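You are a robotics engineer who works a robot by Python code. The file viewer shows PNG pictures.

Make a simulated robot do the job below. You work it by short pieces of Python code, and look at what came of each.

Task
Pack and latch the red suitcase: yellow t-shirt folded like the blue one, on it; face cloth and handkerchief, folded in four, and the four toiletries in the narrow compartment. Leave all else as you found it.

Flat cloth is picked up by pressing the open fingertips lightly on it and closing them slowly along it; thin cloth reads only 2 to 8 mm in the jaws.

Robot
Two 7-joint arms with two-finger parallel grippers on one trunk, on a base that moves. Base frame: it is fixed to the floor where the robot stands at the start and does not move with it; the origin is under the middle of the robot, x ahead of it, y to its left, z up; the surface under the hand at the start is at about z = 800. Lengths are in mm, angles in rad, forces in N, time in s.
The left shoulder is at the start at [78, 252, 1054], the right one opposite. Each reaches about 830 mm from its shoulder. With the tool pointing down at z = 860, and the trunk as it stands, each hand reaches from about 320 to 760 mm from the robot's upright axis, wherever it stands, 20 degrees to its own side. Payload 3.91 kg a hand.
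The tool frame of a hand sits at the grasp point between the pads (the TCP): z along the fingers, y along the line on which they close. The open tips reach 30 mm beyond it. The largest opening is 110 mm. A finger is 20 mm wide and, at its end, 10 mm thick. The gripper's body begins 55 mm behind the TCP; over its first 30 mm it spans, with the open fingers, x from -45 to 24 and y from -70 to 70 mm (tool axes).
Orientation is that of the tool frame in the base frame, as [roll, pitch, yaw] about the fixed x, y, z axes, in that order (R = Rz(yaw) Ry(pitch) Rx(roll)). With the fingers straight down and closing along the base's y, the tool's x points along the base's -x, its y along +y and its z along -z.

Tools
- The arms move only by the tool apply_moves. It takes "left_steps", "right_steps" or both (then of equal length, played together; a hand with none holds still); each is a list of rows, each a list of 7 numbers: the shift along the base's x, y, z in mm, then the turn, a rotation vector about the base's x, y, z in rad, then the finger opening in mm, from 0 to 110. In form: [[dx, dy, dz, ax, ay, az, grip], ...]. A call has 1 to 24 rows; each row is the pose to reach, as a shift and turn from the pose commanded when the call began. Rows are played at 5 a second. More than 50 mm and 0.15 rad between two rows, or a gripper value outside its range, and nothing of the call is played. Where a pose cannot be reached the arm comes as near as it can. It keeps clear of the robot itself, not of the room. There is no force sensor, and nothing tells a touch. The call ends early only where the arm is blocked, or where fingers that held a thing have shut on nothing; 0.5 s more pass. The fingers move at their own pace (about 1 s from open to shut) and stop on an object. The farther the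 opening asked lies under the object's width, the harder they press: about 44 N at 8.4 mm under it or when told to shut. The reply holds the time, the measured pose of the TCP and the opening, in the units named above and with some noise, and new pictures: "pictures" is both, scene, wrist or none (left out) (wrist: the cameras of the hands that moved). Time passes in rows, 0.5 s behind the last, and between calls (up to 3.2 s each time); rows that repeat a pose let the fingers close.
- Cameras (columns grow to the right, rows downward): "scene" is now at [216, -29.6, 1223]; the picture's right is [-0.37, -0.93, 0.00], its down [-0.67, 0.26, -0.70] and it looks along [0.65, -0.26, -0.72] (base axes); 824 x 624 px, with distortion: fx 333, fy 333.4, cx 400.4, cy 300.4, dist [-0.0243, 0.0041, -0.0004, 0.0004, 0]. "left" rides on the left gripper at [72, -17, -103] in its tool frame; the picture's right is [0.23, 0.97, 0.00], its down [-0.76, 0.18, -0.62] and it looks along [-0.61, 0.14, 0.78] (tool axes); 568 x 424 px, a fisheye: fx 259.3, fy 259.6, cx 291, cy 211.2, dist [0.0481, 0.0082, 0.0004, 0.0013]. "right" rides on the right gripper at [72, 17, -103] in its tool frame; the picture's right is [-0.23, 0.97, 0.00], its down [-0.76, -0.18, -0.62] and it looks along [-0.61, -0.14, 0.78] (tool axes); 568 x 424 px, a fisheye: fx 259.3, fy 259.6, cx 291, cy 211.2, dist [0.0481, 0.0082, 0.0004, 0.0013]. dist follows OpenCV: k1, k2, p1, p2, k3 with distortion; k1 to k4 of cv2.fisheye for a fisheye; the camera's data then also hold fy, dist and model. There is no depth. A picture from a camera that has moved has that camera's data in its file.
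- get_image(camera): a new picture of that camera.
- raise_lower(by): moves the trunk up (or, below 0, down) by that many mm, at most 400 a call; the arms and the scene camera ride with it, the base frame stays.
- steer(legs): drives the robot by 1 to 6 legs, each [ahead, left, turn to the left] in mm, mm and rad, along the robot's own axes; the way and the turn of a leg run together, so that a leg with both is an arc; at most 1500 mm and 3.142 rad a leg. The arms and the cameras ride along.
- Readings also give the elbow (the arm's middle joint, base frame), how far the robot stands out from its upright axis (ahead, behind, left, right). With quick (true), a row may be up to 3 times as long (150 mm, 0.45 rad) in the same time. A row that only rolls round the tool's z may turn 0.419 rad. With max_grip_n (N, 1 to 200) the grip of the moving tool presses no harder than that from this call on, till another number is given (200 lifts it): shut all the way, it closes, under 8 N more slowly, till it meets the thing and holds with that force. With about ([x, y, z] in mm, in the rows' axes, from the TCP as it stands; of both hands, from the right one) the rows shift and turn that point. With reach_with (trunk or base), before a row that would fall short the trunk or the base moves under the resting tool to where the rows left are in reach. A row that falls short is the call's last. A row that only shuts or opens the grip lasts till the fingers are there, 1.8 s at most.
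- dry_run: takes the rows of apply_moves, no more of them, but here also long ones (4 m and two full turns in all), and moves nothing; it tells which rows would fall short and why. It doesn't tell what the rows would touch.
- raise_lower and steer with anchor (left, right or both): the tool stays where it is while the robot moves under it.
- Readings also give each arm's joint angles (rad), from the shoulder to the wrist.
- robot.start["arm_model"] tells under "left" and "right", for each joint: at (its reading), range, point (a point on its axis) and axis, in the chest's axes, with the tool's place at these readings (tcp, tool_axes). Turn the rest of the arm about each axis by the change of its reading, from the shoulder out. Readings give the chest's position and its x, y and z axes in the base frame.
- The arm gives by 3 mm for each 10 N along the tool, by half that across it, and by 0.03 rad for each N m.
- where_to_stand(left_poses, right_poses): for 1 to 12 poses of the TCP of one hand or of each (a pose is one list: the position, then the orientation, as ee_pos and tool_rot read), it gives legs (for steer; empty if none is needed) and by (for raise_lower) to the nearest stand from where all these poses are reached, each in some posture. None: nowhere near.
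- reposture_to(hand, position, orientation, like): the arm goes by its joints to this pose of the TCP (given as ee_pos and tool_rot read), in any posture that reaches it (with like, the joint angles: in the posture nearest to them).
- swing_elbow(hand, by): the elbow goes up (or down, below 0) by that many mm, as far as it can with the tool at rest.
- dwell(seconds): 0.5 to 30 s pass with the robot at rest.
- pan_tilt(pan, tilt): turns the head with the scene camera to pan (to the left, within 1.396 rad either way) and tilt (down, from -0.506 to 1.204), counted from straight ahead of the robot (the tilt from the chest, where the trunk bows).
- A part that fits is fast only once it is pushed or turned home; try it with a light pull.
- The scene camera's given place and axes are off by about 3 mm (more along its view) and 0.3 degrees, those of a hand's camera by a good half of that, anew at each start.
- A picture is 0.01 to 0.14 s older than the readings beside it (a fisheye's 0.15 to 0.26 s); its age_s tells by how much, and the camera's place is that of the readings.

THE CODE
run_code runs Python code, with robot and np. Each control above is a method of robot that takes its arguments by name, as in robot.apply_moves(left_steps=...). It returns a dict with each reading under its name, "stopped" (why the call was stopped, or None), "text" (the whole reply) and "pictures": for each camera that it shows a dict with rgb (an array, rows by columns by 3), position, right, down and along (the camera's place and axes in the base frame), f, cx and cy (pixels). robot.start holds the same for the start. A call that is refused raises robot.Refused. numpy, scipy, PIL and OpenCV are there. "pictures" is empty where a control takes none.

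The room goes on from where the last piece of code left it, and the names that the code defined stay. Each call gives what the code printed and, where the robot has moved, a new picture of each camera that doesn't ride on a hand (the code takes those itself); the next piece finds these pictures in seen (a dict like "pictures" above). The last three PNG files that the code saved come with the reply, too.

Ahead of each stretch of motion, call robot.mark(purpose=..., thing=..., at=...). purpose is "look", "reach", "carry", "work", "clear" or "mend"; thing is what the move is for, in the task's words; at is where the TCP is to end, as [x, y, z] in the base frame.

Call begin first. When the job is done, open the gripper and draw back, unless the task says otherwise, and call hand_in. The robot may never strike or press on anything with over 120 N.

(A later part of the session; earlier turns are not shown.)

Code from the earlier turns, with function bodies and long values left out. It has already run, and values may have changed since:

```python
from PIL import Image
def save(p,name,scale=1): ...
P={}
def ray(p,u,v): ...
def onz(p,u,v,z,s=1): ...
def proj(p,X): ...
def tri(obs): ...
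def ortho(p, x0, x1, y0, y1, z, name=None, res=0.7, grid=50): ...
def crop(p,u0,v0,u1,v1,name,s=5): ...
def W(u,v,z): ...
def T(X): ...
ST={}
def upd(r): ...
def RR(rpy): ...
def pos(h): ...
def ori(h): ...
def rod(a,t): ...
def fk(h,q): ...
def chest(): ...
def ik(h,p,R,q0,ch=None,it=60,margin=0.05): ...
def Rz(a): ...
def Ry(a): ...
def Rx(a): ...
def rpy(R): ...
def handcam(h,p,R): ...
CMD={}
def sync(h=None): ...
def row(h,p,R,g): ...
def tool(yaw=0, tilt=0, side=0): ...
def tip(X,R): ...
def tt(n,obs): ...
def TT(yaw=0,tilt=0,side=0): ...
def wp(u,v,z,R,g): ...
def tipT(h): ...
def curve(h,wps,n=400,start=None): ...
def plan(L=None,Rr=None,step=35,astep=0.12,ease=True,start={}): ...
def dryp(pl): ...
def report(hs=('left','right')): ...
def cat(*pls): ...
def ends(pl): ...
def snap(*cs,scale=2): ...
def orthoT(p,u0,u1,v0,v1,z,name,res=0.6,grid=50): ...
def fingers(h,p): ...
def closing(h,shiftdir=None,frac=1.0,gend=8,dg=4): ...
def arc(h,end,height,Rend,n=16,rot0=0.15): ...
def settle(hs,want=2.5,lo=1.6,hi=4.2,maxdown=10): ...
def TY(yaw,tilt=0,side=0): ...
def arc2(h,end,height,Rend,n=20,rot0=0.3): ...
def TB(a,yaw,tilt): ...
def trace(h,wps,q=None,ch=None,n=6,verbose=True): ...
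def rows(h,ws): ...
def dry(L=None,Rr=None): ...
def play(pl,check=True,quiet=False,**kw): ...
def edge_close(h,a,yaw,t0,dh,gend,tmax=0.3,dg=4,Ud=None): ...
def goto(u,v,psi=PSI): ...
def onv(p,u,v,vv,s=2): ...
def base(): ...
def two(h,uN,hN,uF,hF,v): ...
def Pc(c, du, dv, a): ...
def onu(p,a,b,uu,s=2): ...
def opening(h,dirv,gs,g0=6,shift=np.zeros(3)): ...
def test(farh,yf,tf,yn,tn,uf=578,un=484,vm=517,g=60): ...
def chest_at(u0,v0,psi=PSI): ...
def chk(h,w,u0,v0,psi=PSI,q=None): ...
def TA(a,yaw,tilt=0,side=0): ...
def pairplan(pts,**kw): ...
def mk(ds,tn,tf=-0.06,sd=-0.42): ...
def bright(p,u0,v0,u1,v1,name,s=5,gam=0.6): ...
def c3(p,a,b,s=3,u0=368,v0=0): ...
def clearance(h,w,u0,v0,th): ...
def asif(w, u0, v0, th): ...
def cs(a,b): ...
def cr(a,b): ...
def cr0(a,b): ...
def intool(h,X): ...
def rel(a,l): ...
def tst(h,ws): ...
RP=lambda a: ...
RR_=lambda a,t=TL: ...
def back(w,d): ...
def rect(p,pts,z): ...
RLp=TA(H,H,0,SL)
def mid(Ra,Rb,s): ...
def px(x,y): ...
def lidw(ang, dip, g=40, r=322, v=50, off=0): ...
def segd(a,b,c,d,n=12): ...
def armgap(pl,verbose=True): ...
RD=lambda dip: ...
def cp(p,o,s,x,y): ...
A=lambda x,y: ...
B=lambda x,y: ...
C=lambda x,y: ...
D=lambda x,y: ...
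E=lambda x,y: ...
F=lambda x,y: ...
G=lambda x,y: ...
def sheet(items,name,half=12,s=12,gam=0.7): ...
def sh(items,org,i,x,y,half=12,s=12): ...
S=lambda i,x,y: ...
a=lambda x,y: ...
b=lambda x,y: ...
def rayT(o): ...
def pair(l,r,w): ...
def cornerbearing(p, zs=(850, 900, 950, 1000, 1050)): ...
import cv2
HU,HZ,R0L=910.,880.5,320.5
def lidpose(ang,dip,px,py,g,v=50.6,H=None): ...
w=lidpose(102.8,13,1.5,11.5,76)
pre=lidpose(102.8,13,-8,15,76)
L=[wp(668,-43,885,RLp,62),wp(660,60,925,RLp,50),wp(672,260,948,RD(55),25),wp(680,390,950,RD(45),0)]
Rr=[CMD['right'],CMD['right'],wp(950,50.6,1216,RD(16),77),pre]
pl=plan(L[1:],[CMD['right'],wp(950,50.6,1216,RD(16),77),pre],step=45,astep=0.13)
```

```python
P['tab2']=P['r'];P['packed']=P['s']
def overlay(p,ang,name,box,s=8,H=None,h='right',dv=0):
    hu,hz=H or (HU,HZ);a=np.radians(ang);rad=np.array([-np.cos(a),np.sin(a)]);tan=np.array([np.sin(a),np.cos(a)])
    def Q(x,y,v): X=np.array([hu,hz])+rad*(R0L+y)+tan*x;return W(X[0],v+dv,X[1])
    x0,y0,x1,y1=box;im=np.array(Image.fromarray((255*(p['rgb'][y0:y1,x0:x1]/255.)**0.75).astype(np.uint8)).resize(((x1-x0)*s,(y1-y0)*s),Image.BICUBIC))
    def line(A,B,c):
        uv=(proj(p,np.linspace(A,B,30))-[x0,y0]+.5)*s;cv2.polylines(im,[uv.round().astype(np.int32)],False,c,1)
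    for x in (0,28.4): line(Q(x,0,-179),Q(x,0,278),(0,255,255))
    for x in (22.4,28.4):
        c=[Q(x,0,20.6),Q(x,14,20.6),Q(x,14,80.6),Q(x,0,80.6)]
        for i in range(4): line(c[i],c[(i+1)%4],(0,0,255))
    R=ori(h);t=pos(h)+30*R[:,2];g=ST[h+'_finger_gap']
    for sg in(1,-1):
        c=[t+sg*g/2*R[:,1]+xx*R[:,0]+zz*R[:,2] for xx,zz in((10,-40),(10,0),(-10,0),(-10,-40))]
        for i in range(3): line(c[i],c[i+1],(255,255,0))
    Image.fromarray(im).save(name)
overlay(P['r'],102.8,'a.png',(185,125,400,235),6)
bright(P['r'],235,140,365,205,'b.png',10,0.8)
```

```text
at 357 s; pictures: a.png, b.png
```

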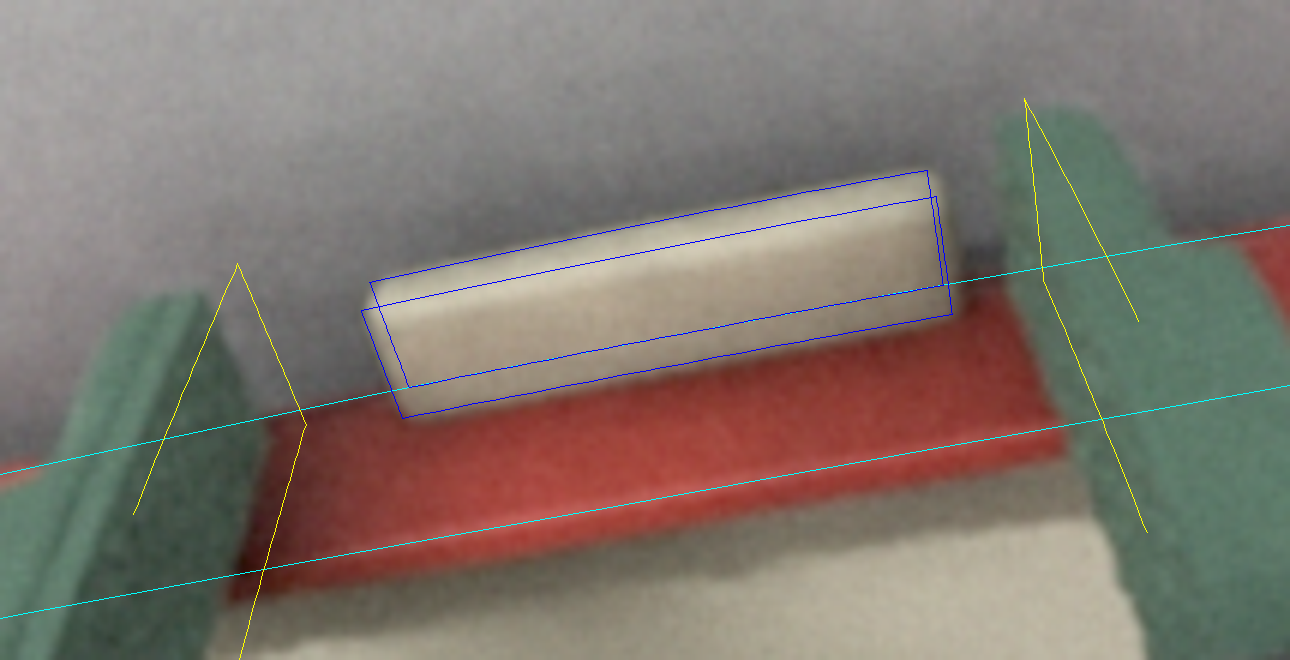

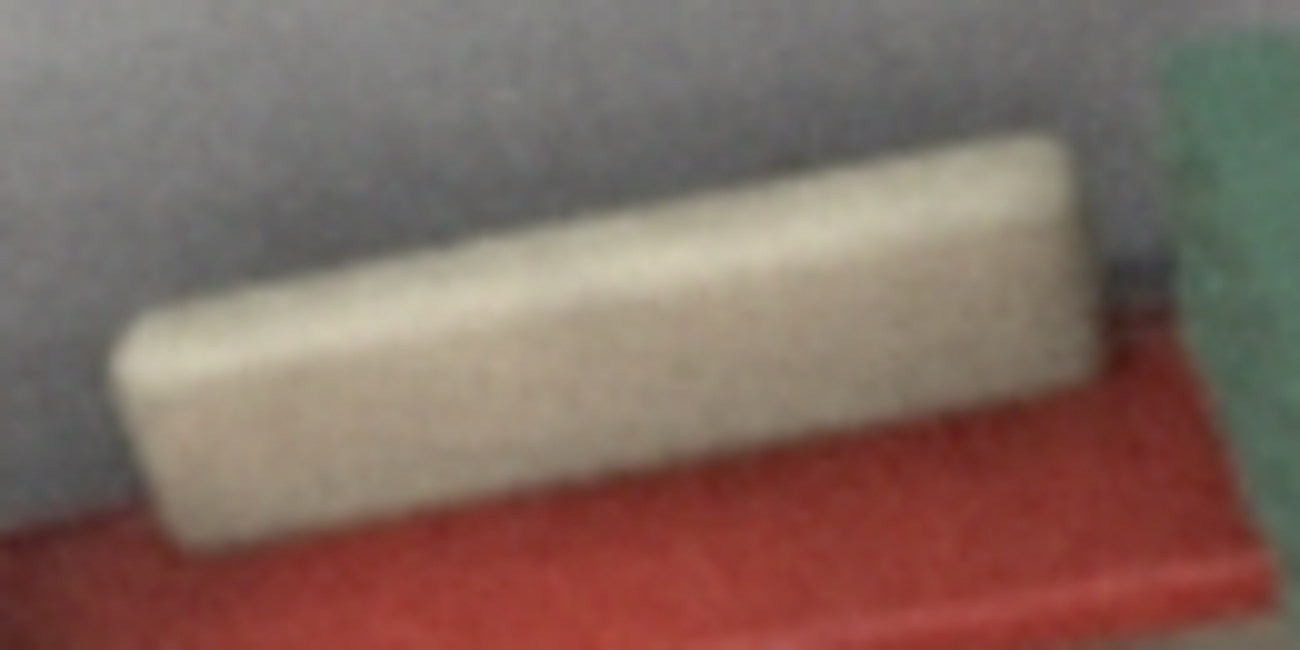

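```python
VT=46.8
w=lidpose(102.8,13,3.0,11.8,76,VT)
play(plan(None,[w],step=6));snap('right');overlay(P['r'],102.8,'a.png',(185,125,400,235),6)
```

```text
right tip [1010.4   47.1 1199.6] err [-1.   0.3  1.2] [-0.003 -0.005  0.002] gap 77.3 q [2.52, 0.02, -1.69, 0.68, 0.89, -0.8, -2.14]
pic r_197
at 359 s; pictures: scene, right.png, a.png
```

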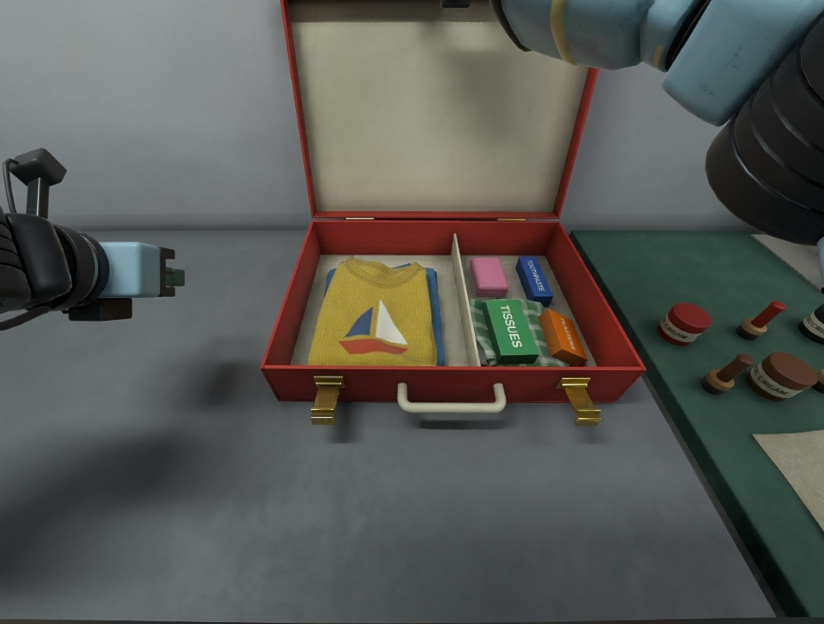

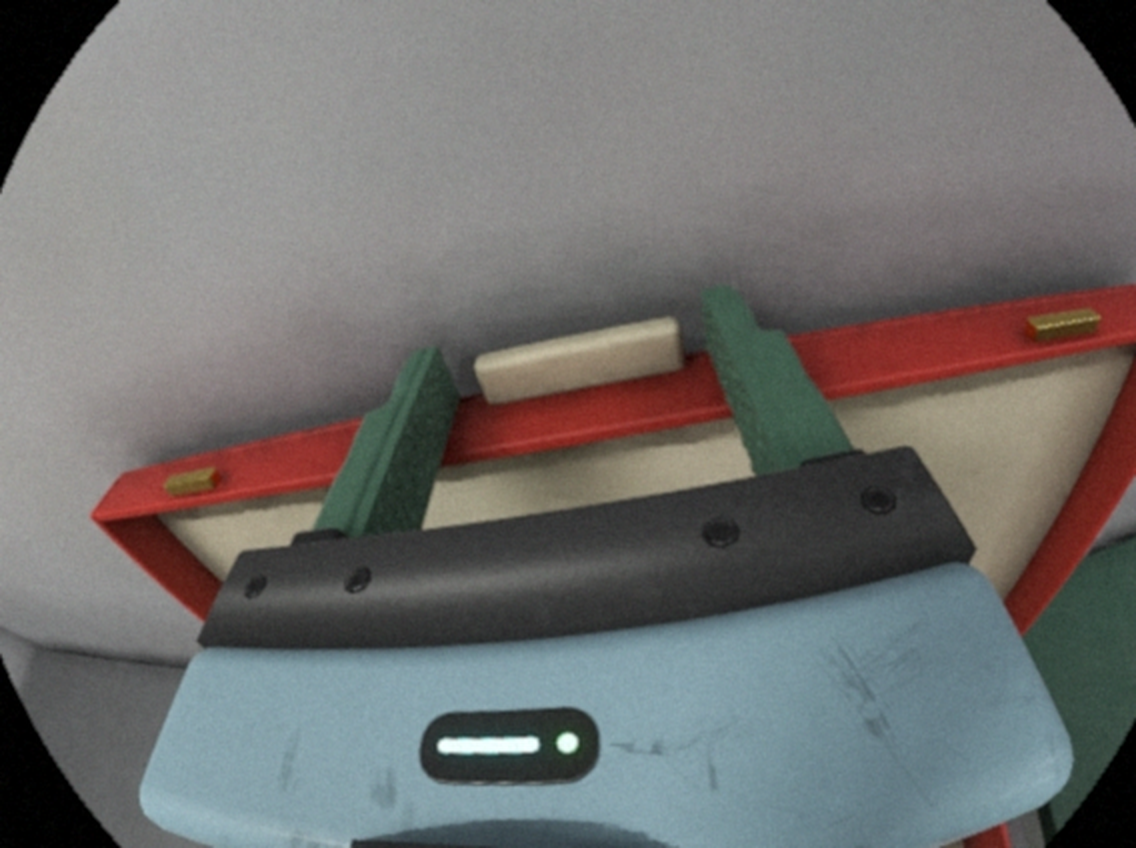

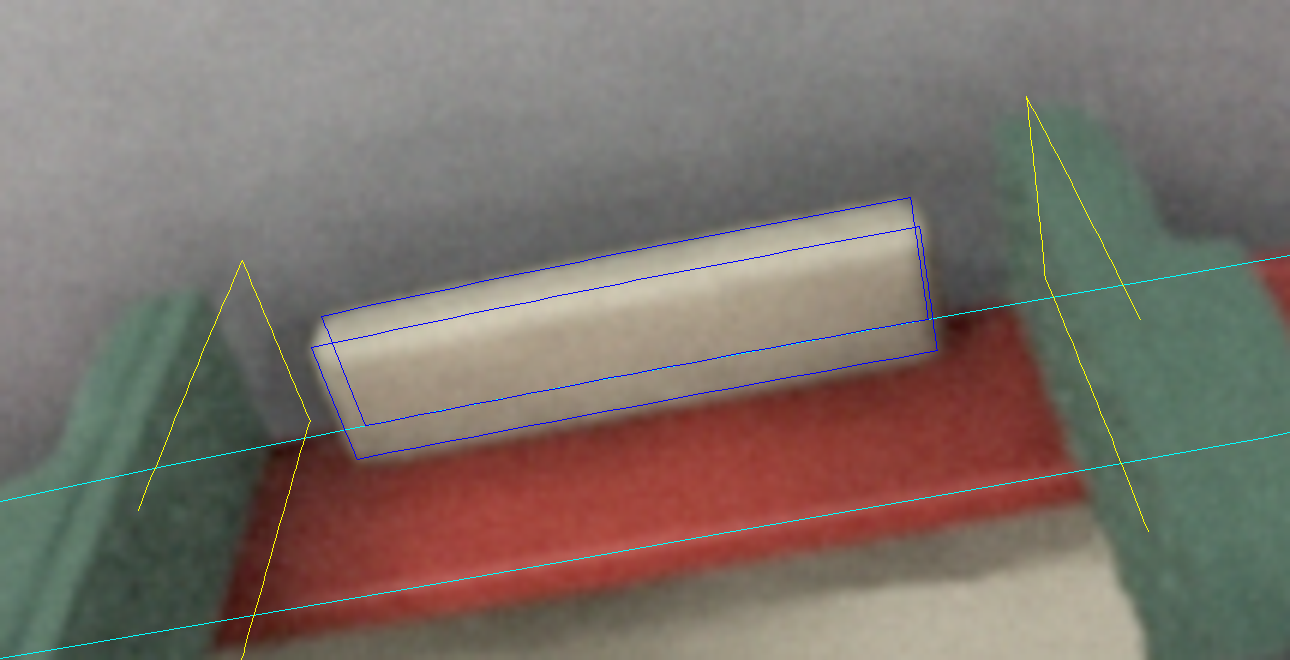

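```python
def dipof(ang): return np.interp(ang,[0,30,60,88,102.8],[50,42,35,26,13])
def lidway(a0,a1,n,c=3.0,g=40,H=None,px=2,ease=True):
    s=np.linspace(0,1,n+1)[1:]
    if ease: s=0.6*s+0.4*(1-np.cos(np.pi*s))/2
    out=[]
    for a in a0+(a1-a0)*s:
        d=dipof(a);ph=np.radians(d-(a-90));k=10 if ph<np.pi/2 else 8
        out.append(lidpose(a,d,px,k*abs(np.cos(ph))+c,g,VT,H))
    return out
print(dry(None,lidway(102.8,0,20)))
robot.mark(purpose='work',thing='suitcase lid (close it by its tab)',at=lidway(102.8,0,4)[-1][0].round().tolist())
w=lidpose(102.8,13,2.5,12.6,40,VT)
play({'right':[(CMD['right'][0],CMD['right'][1],40)]},check=False,max_grip_n=10);snap('right')
overlay(P['r'],102.8,'a.png',(185,125,400,235),6)
```

```text
every row is in reach
right tip [1010.7   45.6 1199.8] err [-0.6 -1.1  1.3] [-0.001 -0.007 -0.005] gap 59.8 q [2.52, 0.01, -1.69, 0.67, 0.88, -0.8, -2.13]
pic r_198
at 360 s; pictures: scene, right.png, a.png
```

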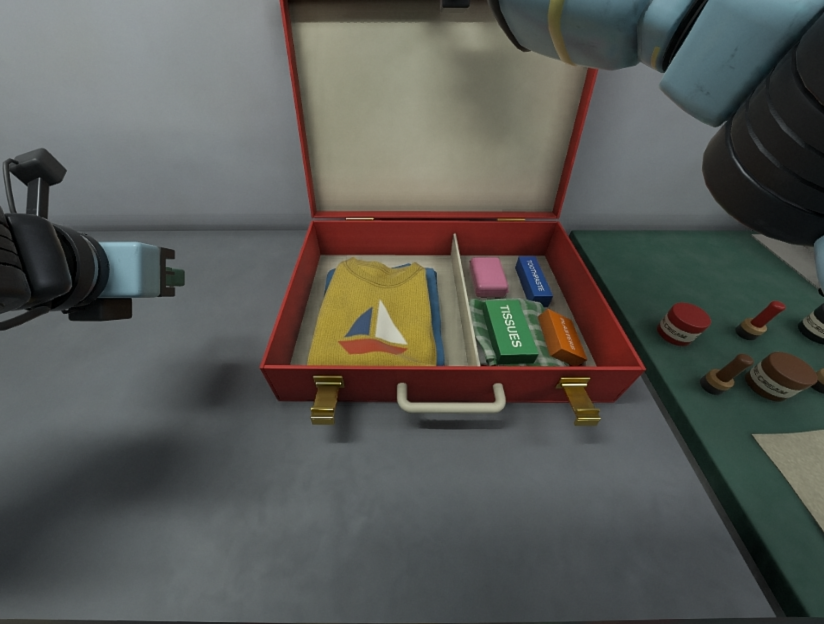

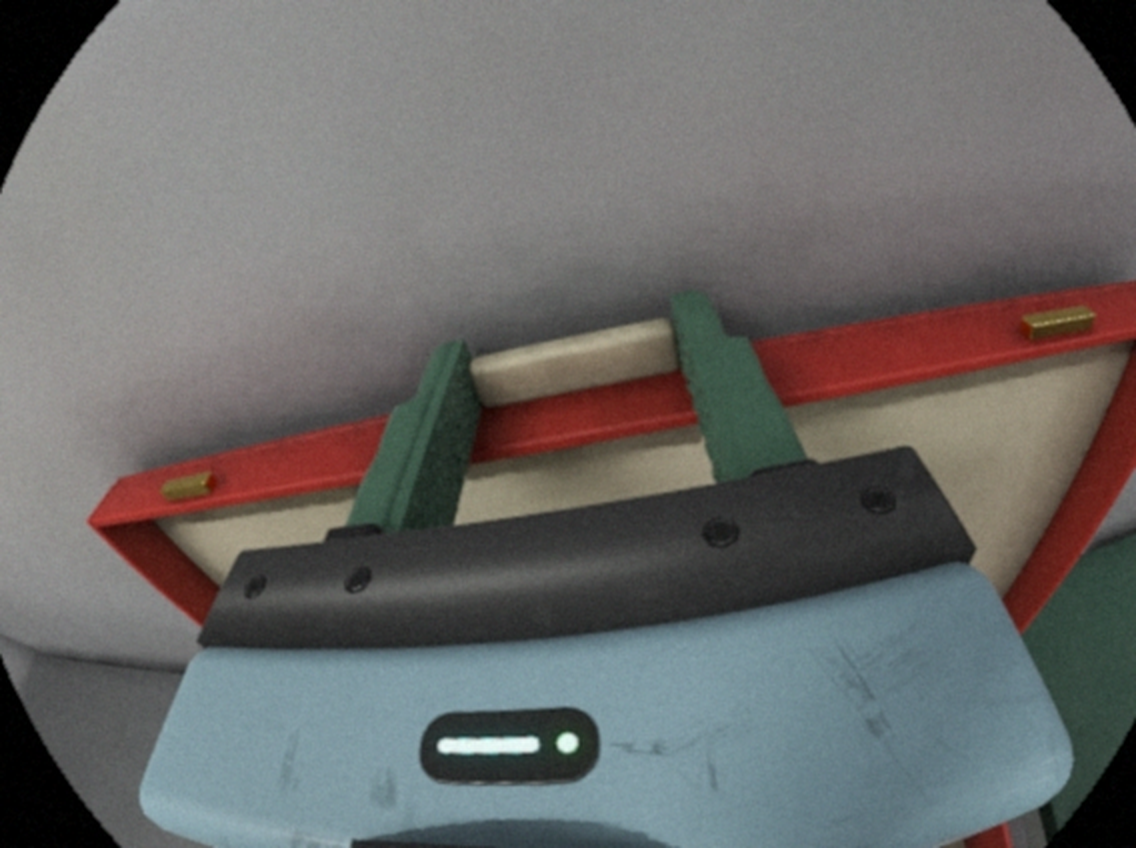

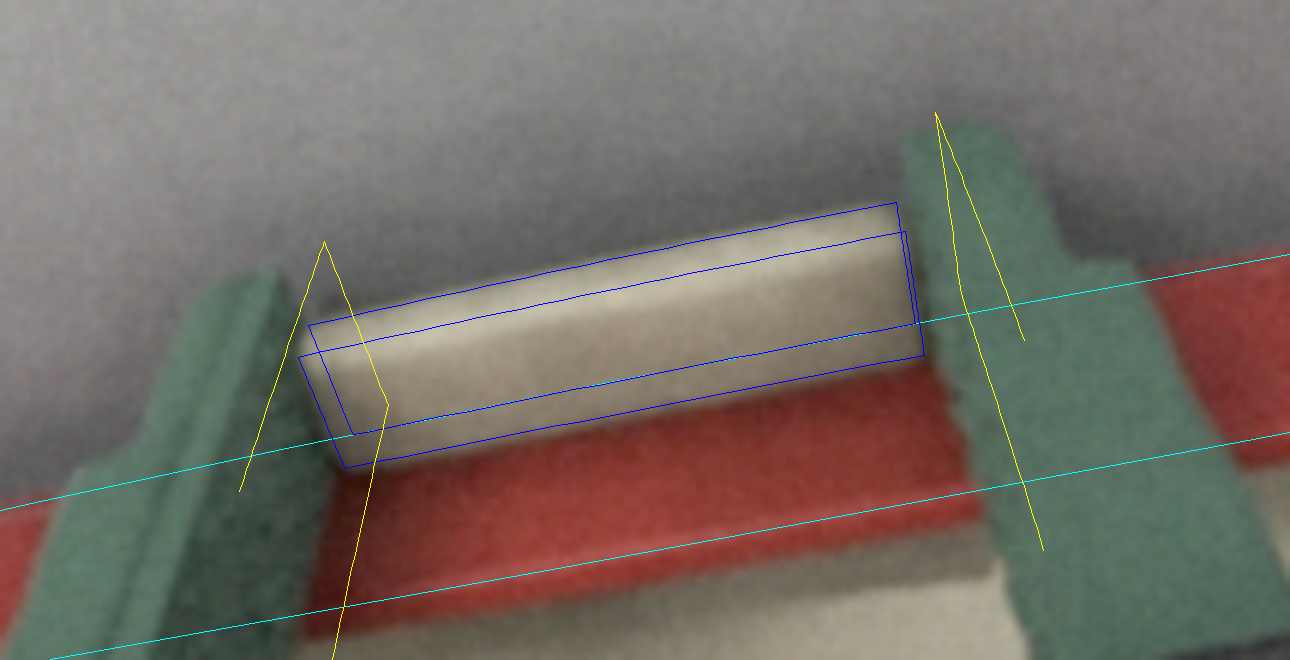

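```python
VT=45.4
play({'right':lidway(102.8,88,6,c=3.6)});snap('right')
overlay(P['r'],88,'a.png',(185,125,400,235),6)
```

```text
right tip [ 926.4   46.2 1213.1] err [ 0.7  0.8 -1. ] [-0.006  0.001  0.001] gap 60.1 q [2.65, 0.17, -1.63, 1.03, 1.1, -1.14, -2.17]
pic r_199
at 362 s; pictures: scene, right.png, a.png
```

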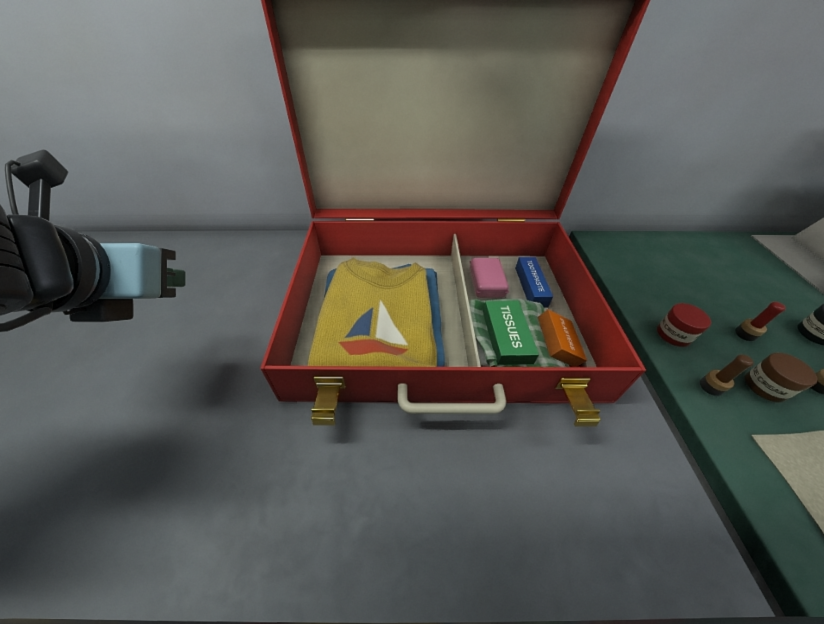

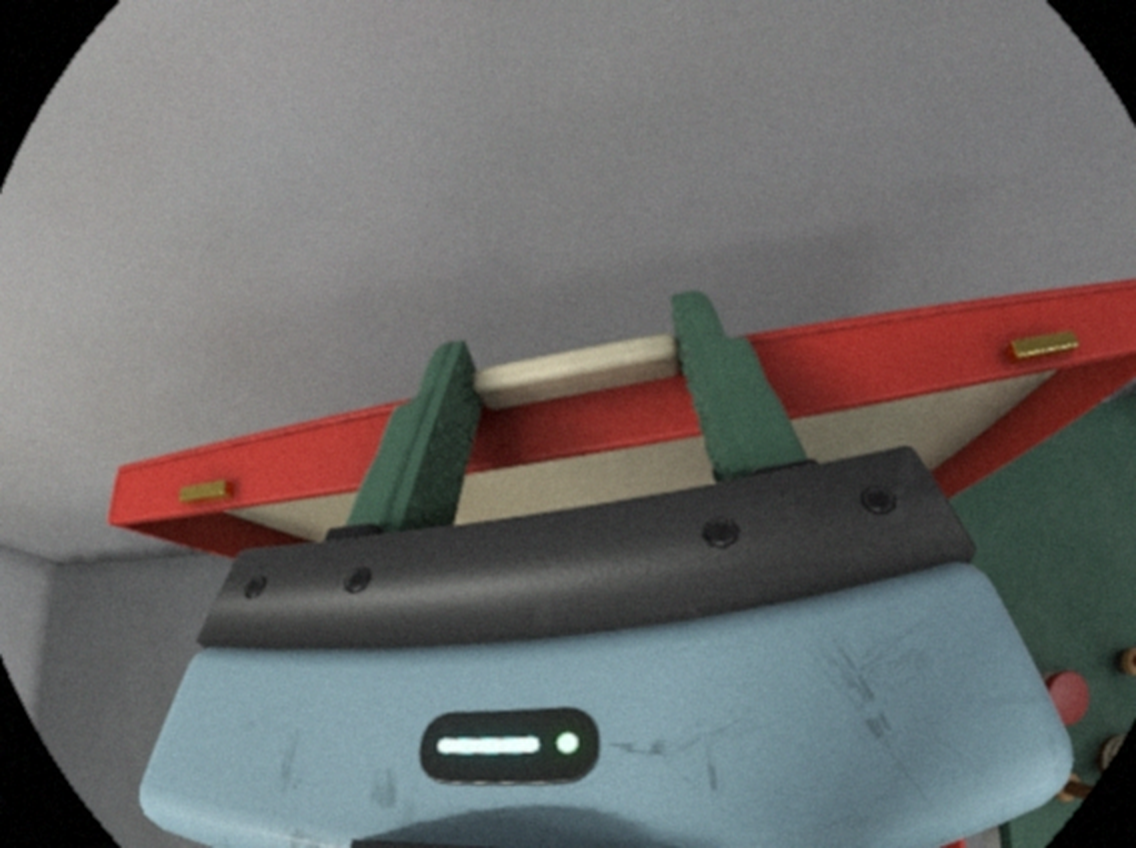

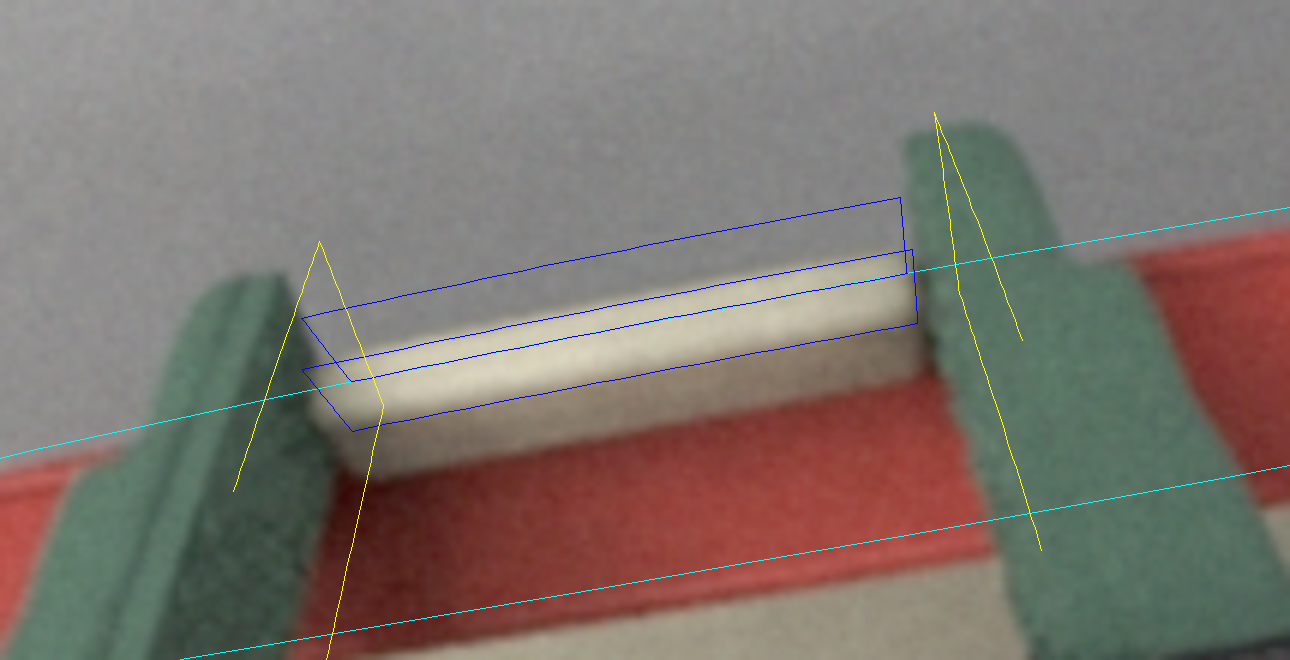

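```python
from scipy.optimize import least_squares
def catchpx(p):
    a=p['rgb'].astype(float);r,g,b=a[...,0],a[...,1],a[...,2]
    m=((g>b*1.45)&(g>r*0.55)&(g<r*1.05)&(g>35)).astype(np.uint8);m=cv2.morphologyEx(m,cv2.MORPH_OPEN,np.ones((2,2),np.uint8))
    n,lab,stt,cen=cv2.connectedComponentsWithStats(m);return [(cen[i].round(1).tolist(),stt[i,4]) for i in range(1,n) if stt[i,4]>25]
for k in('tab1','tab2','r_197','r_198','r_199'): print(k,catchpx(P[k]))
def LQ(ang,x,y,v,H=None):
    hu,hz=H or (HU,HZ);a=np.radians(ang);rad=np.array([-np.cos(a),np.sin(a)]);tan=np.array([np.sin(a),np.cos(a)])
    X=np.array([hu,hz])+rad*(R0L+y)+tan*x;return W(X[0],v,X[1])
```

```text
tab1 [([456.0, 108.0], np.int32(143)), ([150.8, 171.6], np.int32(149))]
tab2 [([526.0, 157.2], np.int32(320)), ([105.9, 234.5], np.int32(214))]
r_197 [([533.0, 162.1], np.int32(361)), ([95.5, 241.5], np.int32(228))]
r_198 [([530.1, 161.2], np.int32(349)), ([93.8, 243.8], np.int32(223))]
r_199 [([522.4, 172.5], np.int32(263)), ([102.3, 246.1], np.int32(176)), ([564.1, 331.2], np.int32(40))]
at 362 s; pictures: none, as the robot has not moved
```

```python
def fitcatch(p,ang0,cx=None):
    c=sorted([c for c in catchpx(p) if c[1]>100],key=lambda c:c[0][0]);assert len(c)==2,c
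    l,r=pair((p,*c[0][0]),(p,*c[1][0]),297.);m=(l+r)/2;d=m[[0,2]]-[HU,HZ]
    return m,np.degrees(np.arctan2(d[1],-d[0])).round(2),np.linalg.norm(d).round(1),(l-r).round(1)
for k in('tab1','tab2','r_197','r_198','r_199'): print(k,fitcatch(P[k],102.8))
```

```text
tab1 (array([ 984.5 ,   49.2 , 1197.45]), np.float64(103.23), np.float64(325.6), array([ -0.8, 297. ,  -0.9]))
tab2 (array([ 984.95,   47.8 , 1197.1 ]), np.float64(103.32), np.float64(325.4), array([ -0.3, 297. ,  -0.4]))
r_197 (array([ 985.4,   47.8, 1196.8]), np.float64(103.41), np.float64(325.2), array([ -0.4, 297. ,  -0.4]))
r_198 (array([ 985.65,   48.5 , 1196.65]), np.float64(103.46), np.float64(325.1), array([ -0.3, 297. ,  -0.3]))
r_199 (array([ 901.25,   48.9 , 1206.25]), np.float64(88.46), np.float64(325.9), array([  0.5, 297. ,   0.3]))
at 362 s; pictures: none, as the robot has not moved
```

```python
VT=45.9
play({'right':lidway(88,58,8,c=4.2)},max_grip_n=13);snap('right')
overlay(P['r'],58,'a.png',(185,125,400,235),6)
try: print(fitcatch(P['r'],58))
except Exception as e: print(e)
```

```text
right tip [ 759.1   47.3 1173.7] err [-0.1  1.4 -0. ] [-0.002 -0.003  0.003] gap 60.1 q [2.67, 0.4, -1.45, 1.72, 1.17, -1.58, -1.85]
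pic r_200
[([115.7, 241.9], np.int32(160)), ([270.3, 240.4], np.int32(2872)), ([509.6, 174.4], np.int32(311))]
at 364 s; pictures: scene, right.png, a.png
```

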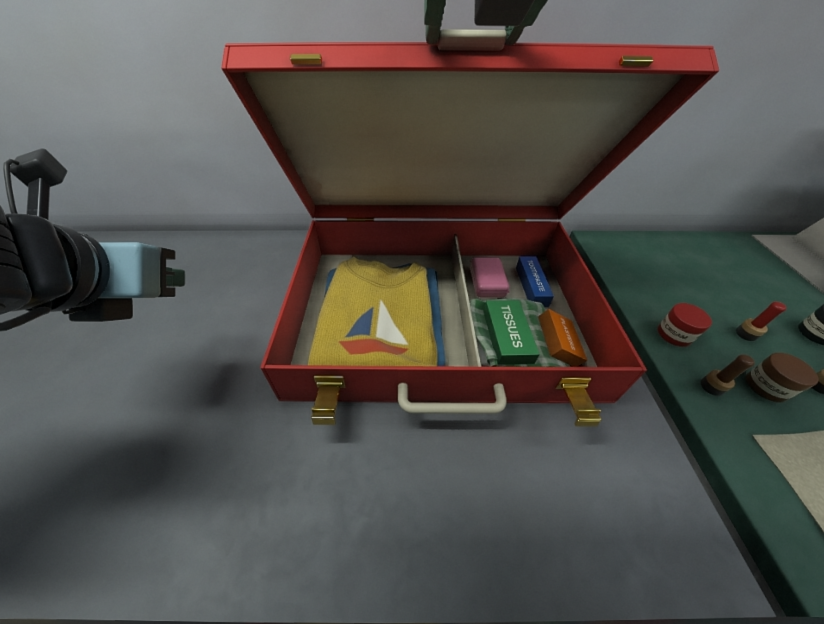

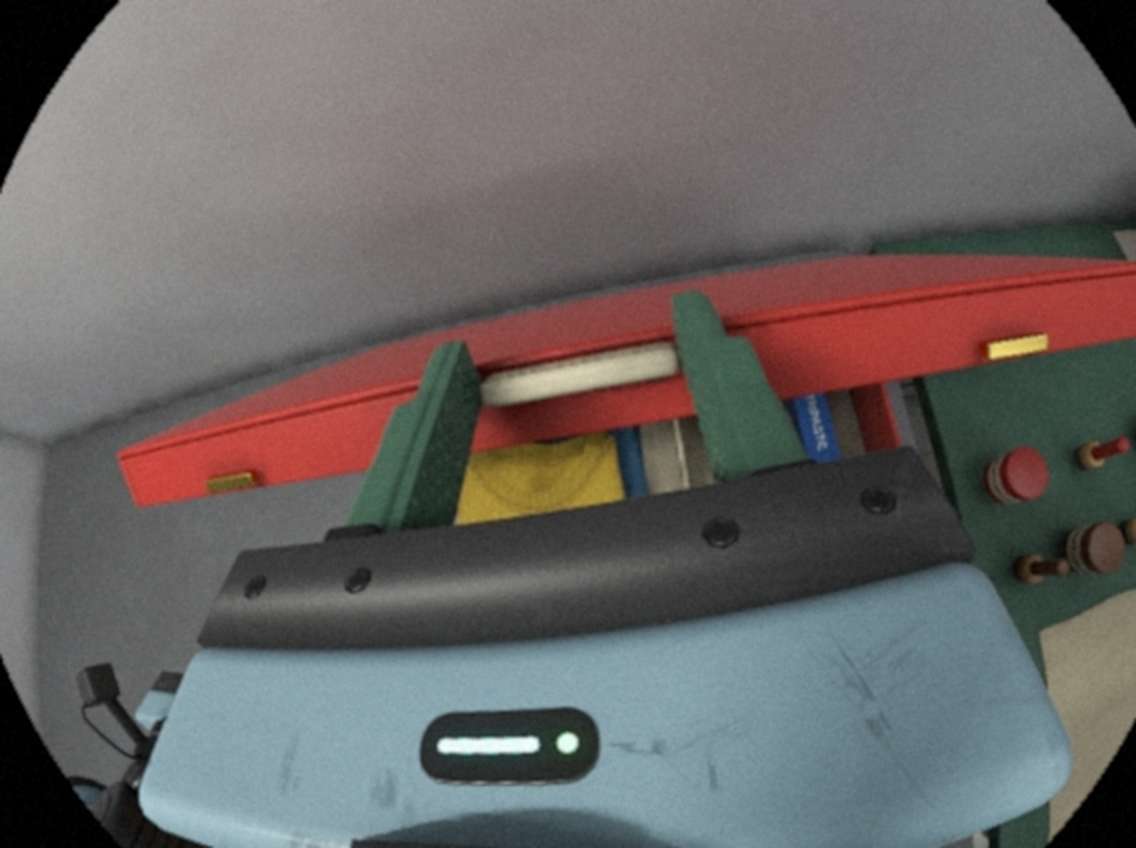

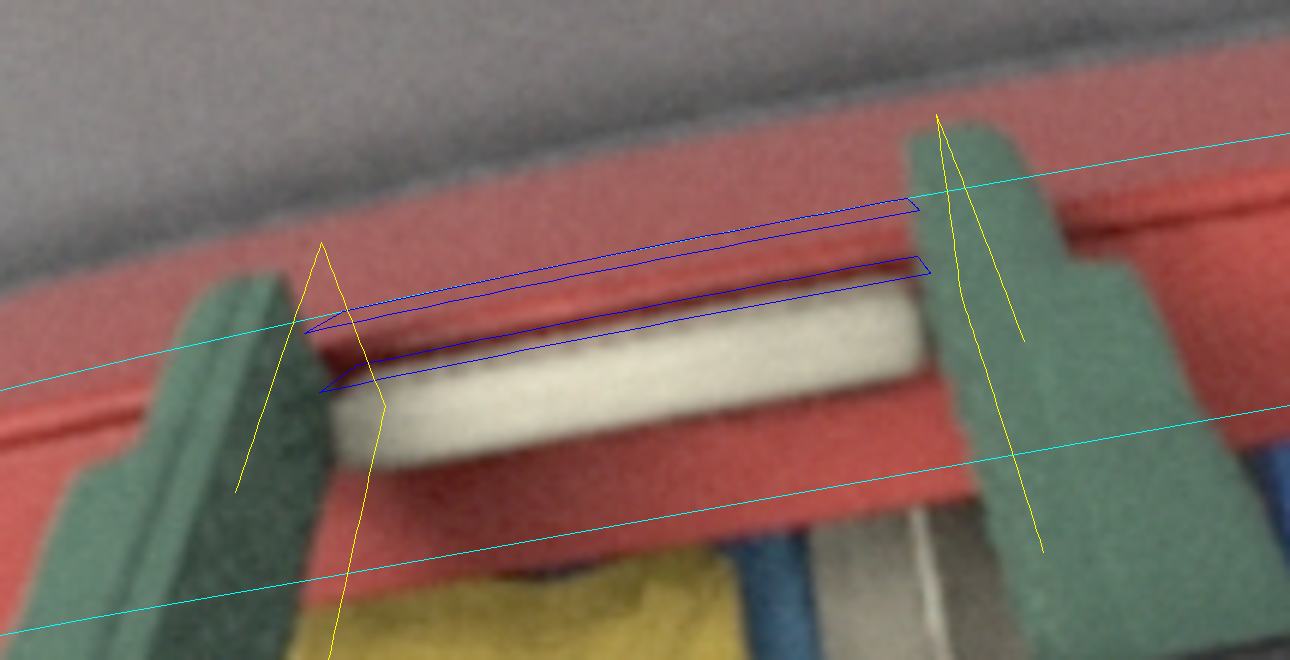

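```python
snap('scene');bright(P['s'],405,0,545,70,'a.png',9,0.6)
def fitcatch(p,pts):
    l,r=pair((p,*pts[0]),(p,*pts[1]),297.);m=(l+r)/2;d=m[[0,2]]-[HU,HZ]
    return m,np.degrees(np.arctan2(d[1],-d[0])).round(2),np.linalg.norm(d).round(1),(l-r).round(1)
print(fitcatch(P['r'],[(115.7,241.9),(509.2,173.8)]))
bright(P['r'],215,140,385,240,'b.png',8,0.6)
```

```text
pic s_201
(array([ 738.4 ,   50.2 , 1157.45]), np.float64(58.22), np.float64(325.8), array([  1.2, 297. ,   0.3]))
at 364 s; pictures: scene.png, a.png, b.png
```

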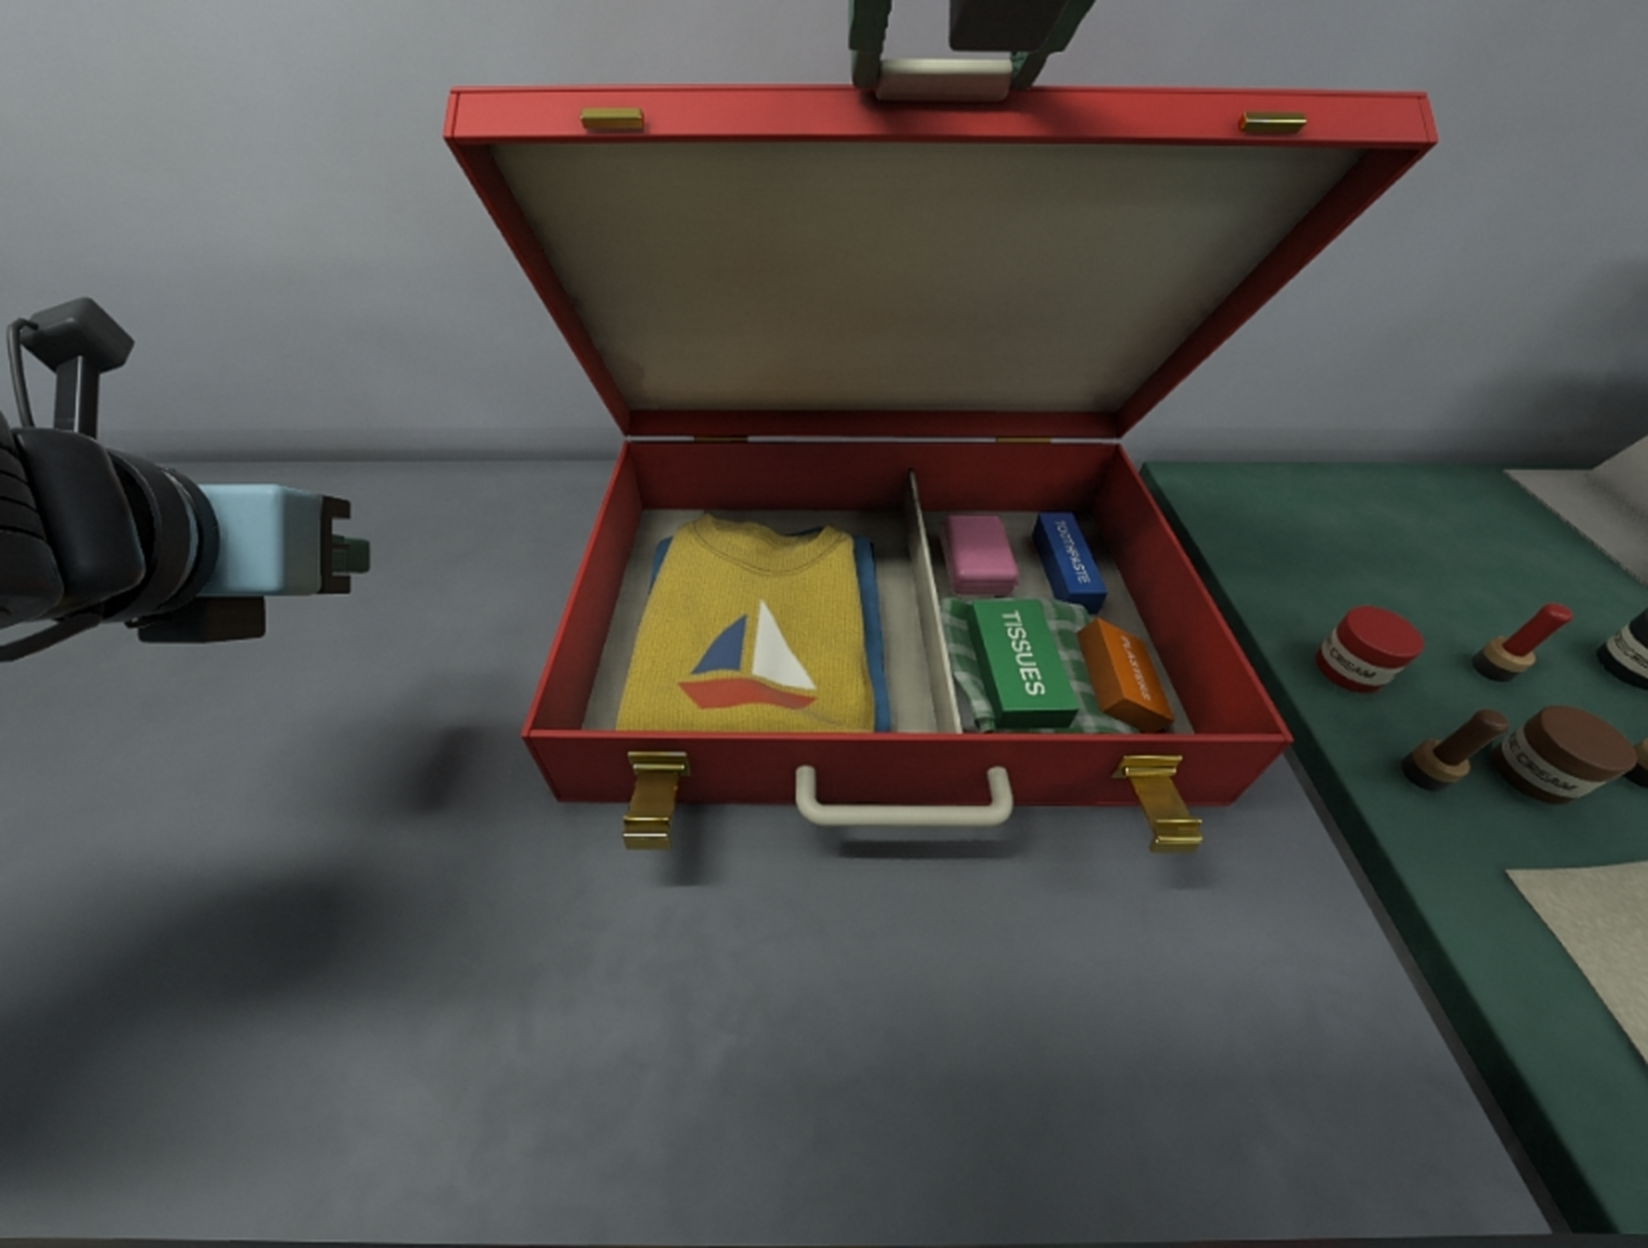

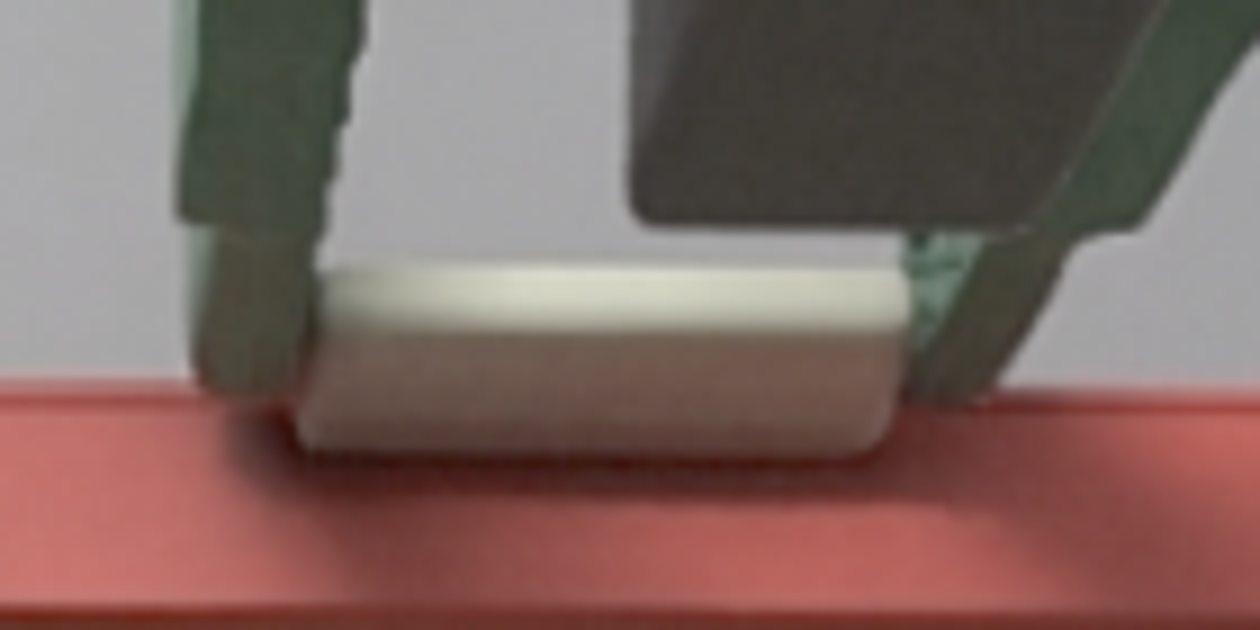

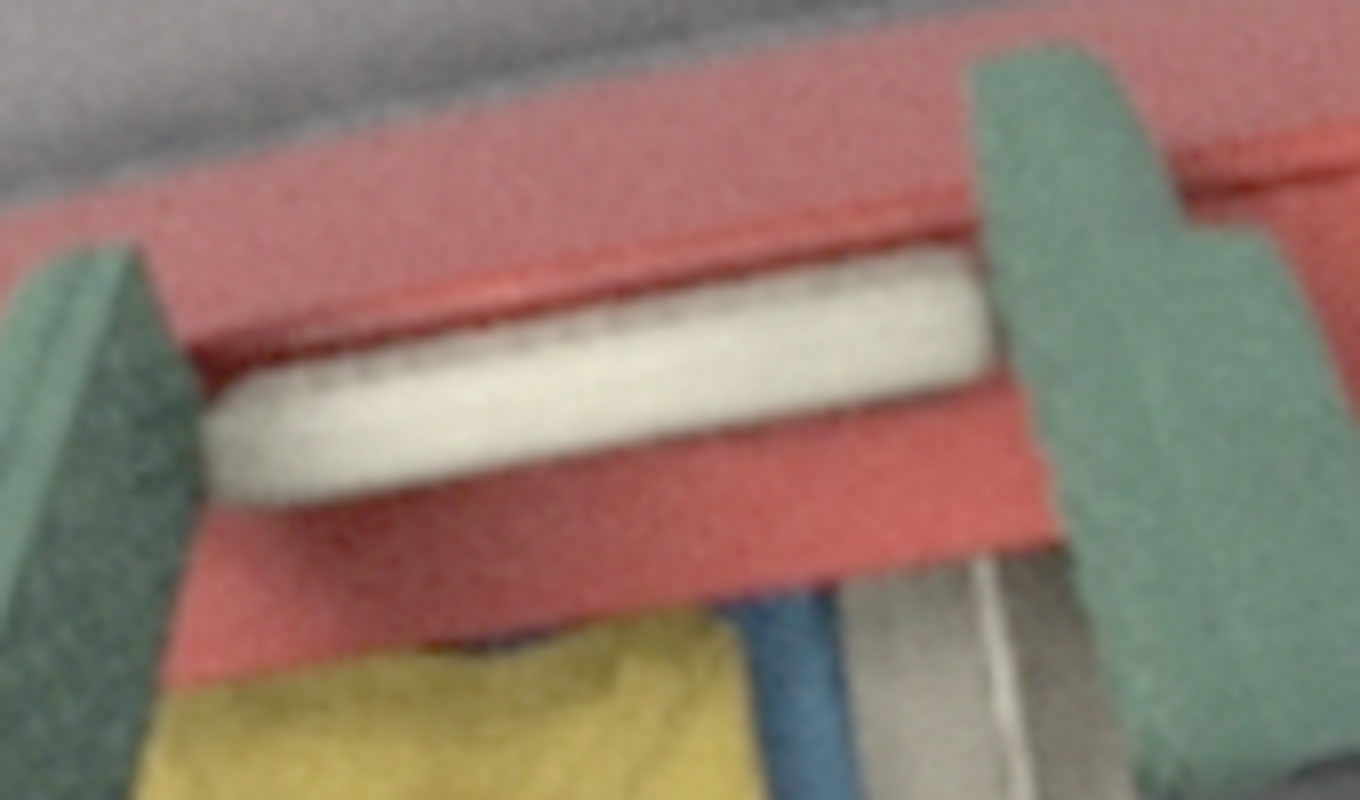

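```python
def dipof(ang): return np.interp(ang,[0,25,58],[49,38,35.5])
def lidway(a0,a1,n,g=40,H=None,px=2,dr=(0,0),v=(46,46)):
    s=np.linspace(0,1,n+1)[1:];s=0.6*s+0.4*(1-np.cos(np.pi*s))/2;out=[]
    for t in s:
        a=a0+(a1-a0)*t;d=dipof(a);ph=d-(a-90);py=np.interp(ph,[67,80,90,100,115,139],[8.1,6,4.6,3.8,3.5,4.2])
        out.append(lidpose(a,d,px,py+dr[0]+(dr[1]-dr[0])*t,g,v[0]+(v[1]-v[0])*t,H))
    return out
print(dry(None,lidway(58,0,16,v=(47,48))))
play({'right':lidway(58,25,9,v=(47,48))});snap('right','scene')
uv=proj(P['s'],pos('right')+30*ori('right')[:,2])[0].astype(int);bright(P['s'],uv[0]-70,uv[1]-35,uv[0]+70,uv[1]+35,'a.png',9,0.6)
```

```text
every row is in reach
right tip [ 627.6   48.1 1044.2] err [-0.2  0.2  1.8] [-0.001 -0.003 -0.003] gap 59.8 q [2.58, 0.44, -1.5, 2.3, 1.16, -1.75, -1.32]
pic r_202
pic s_203
at 366 s; pictures: scene, right.png, scene.png, a.png
```

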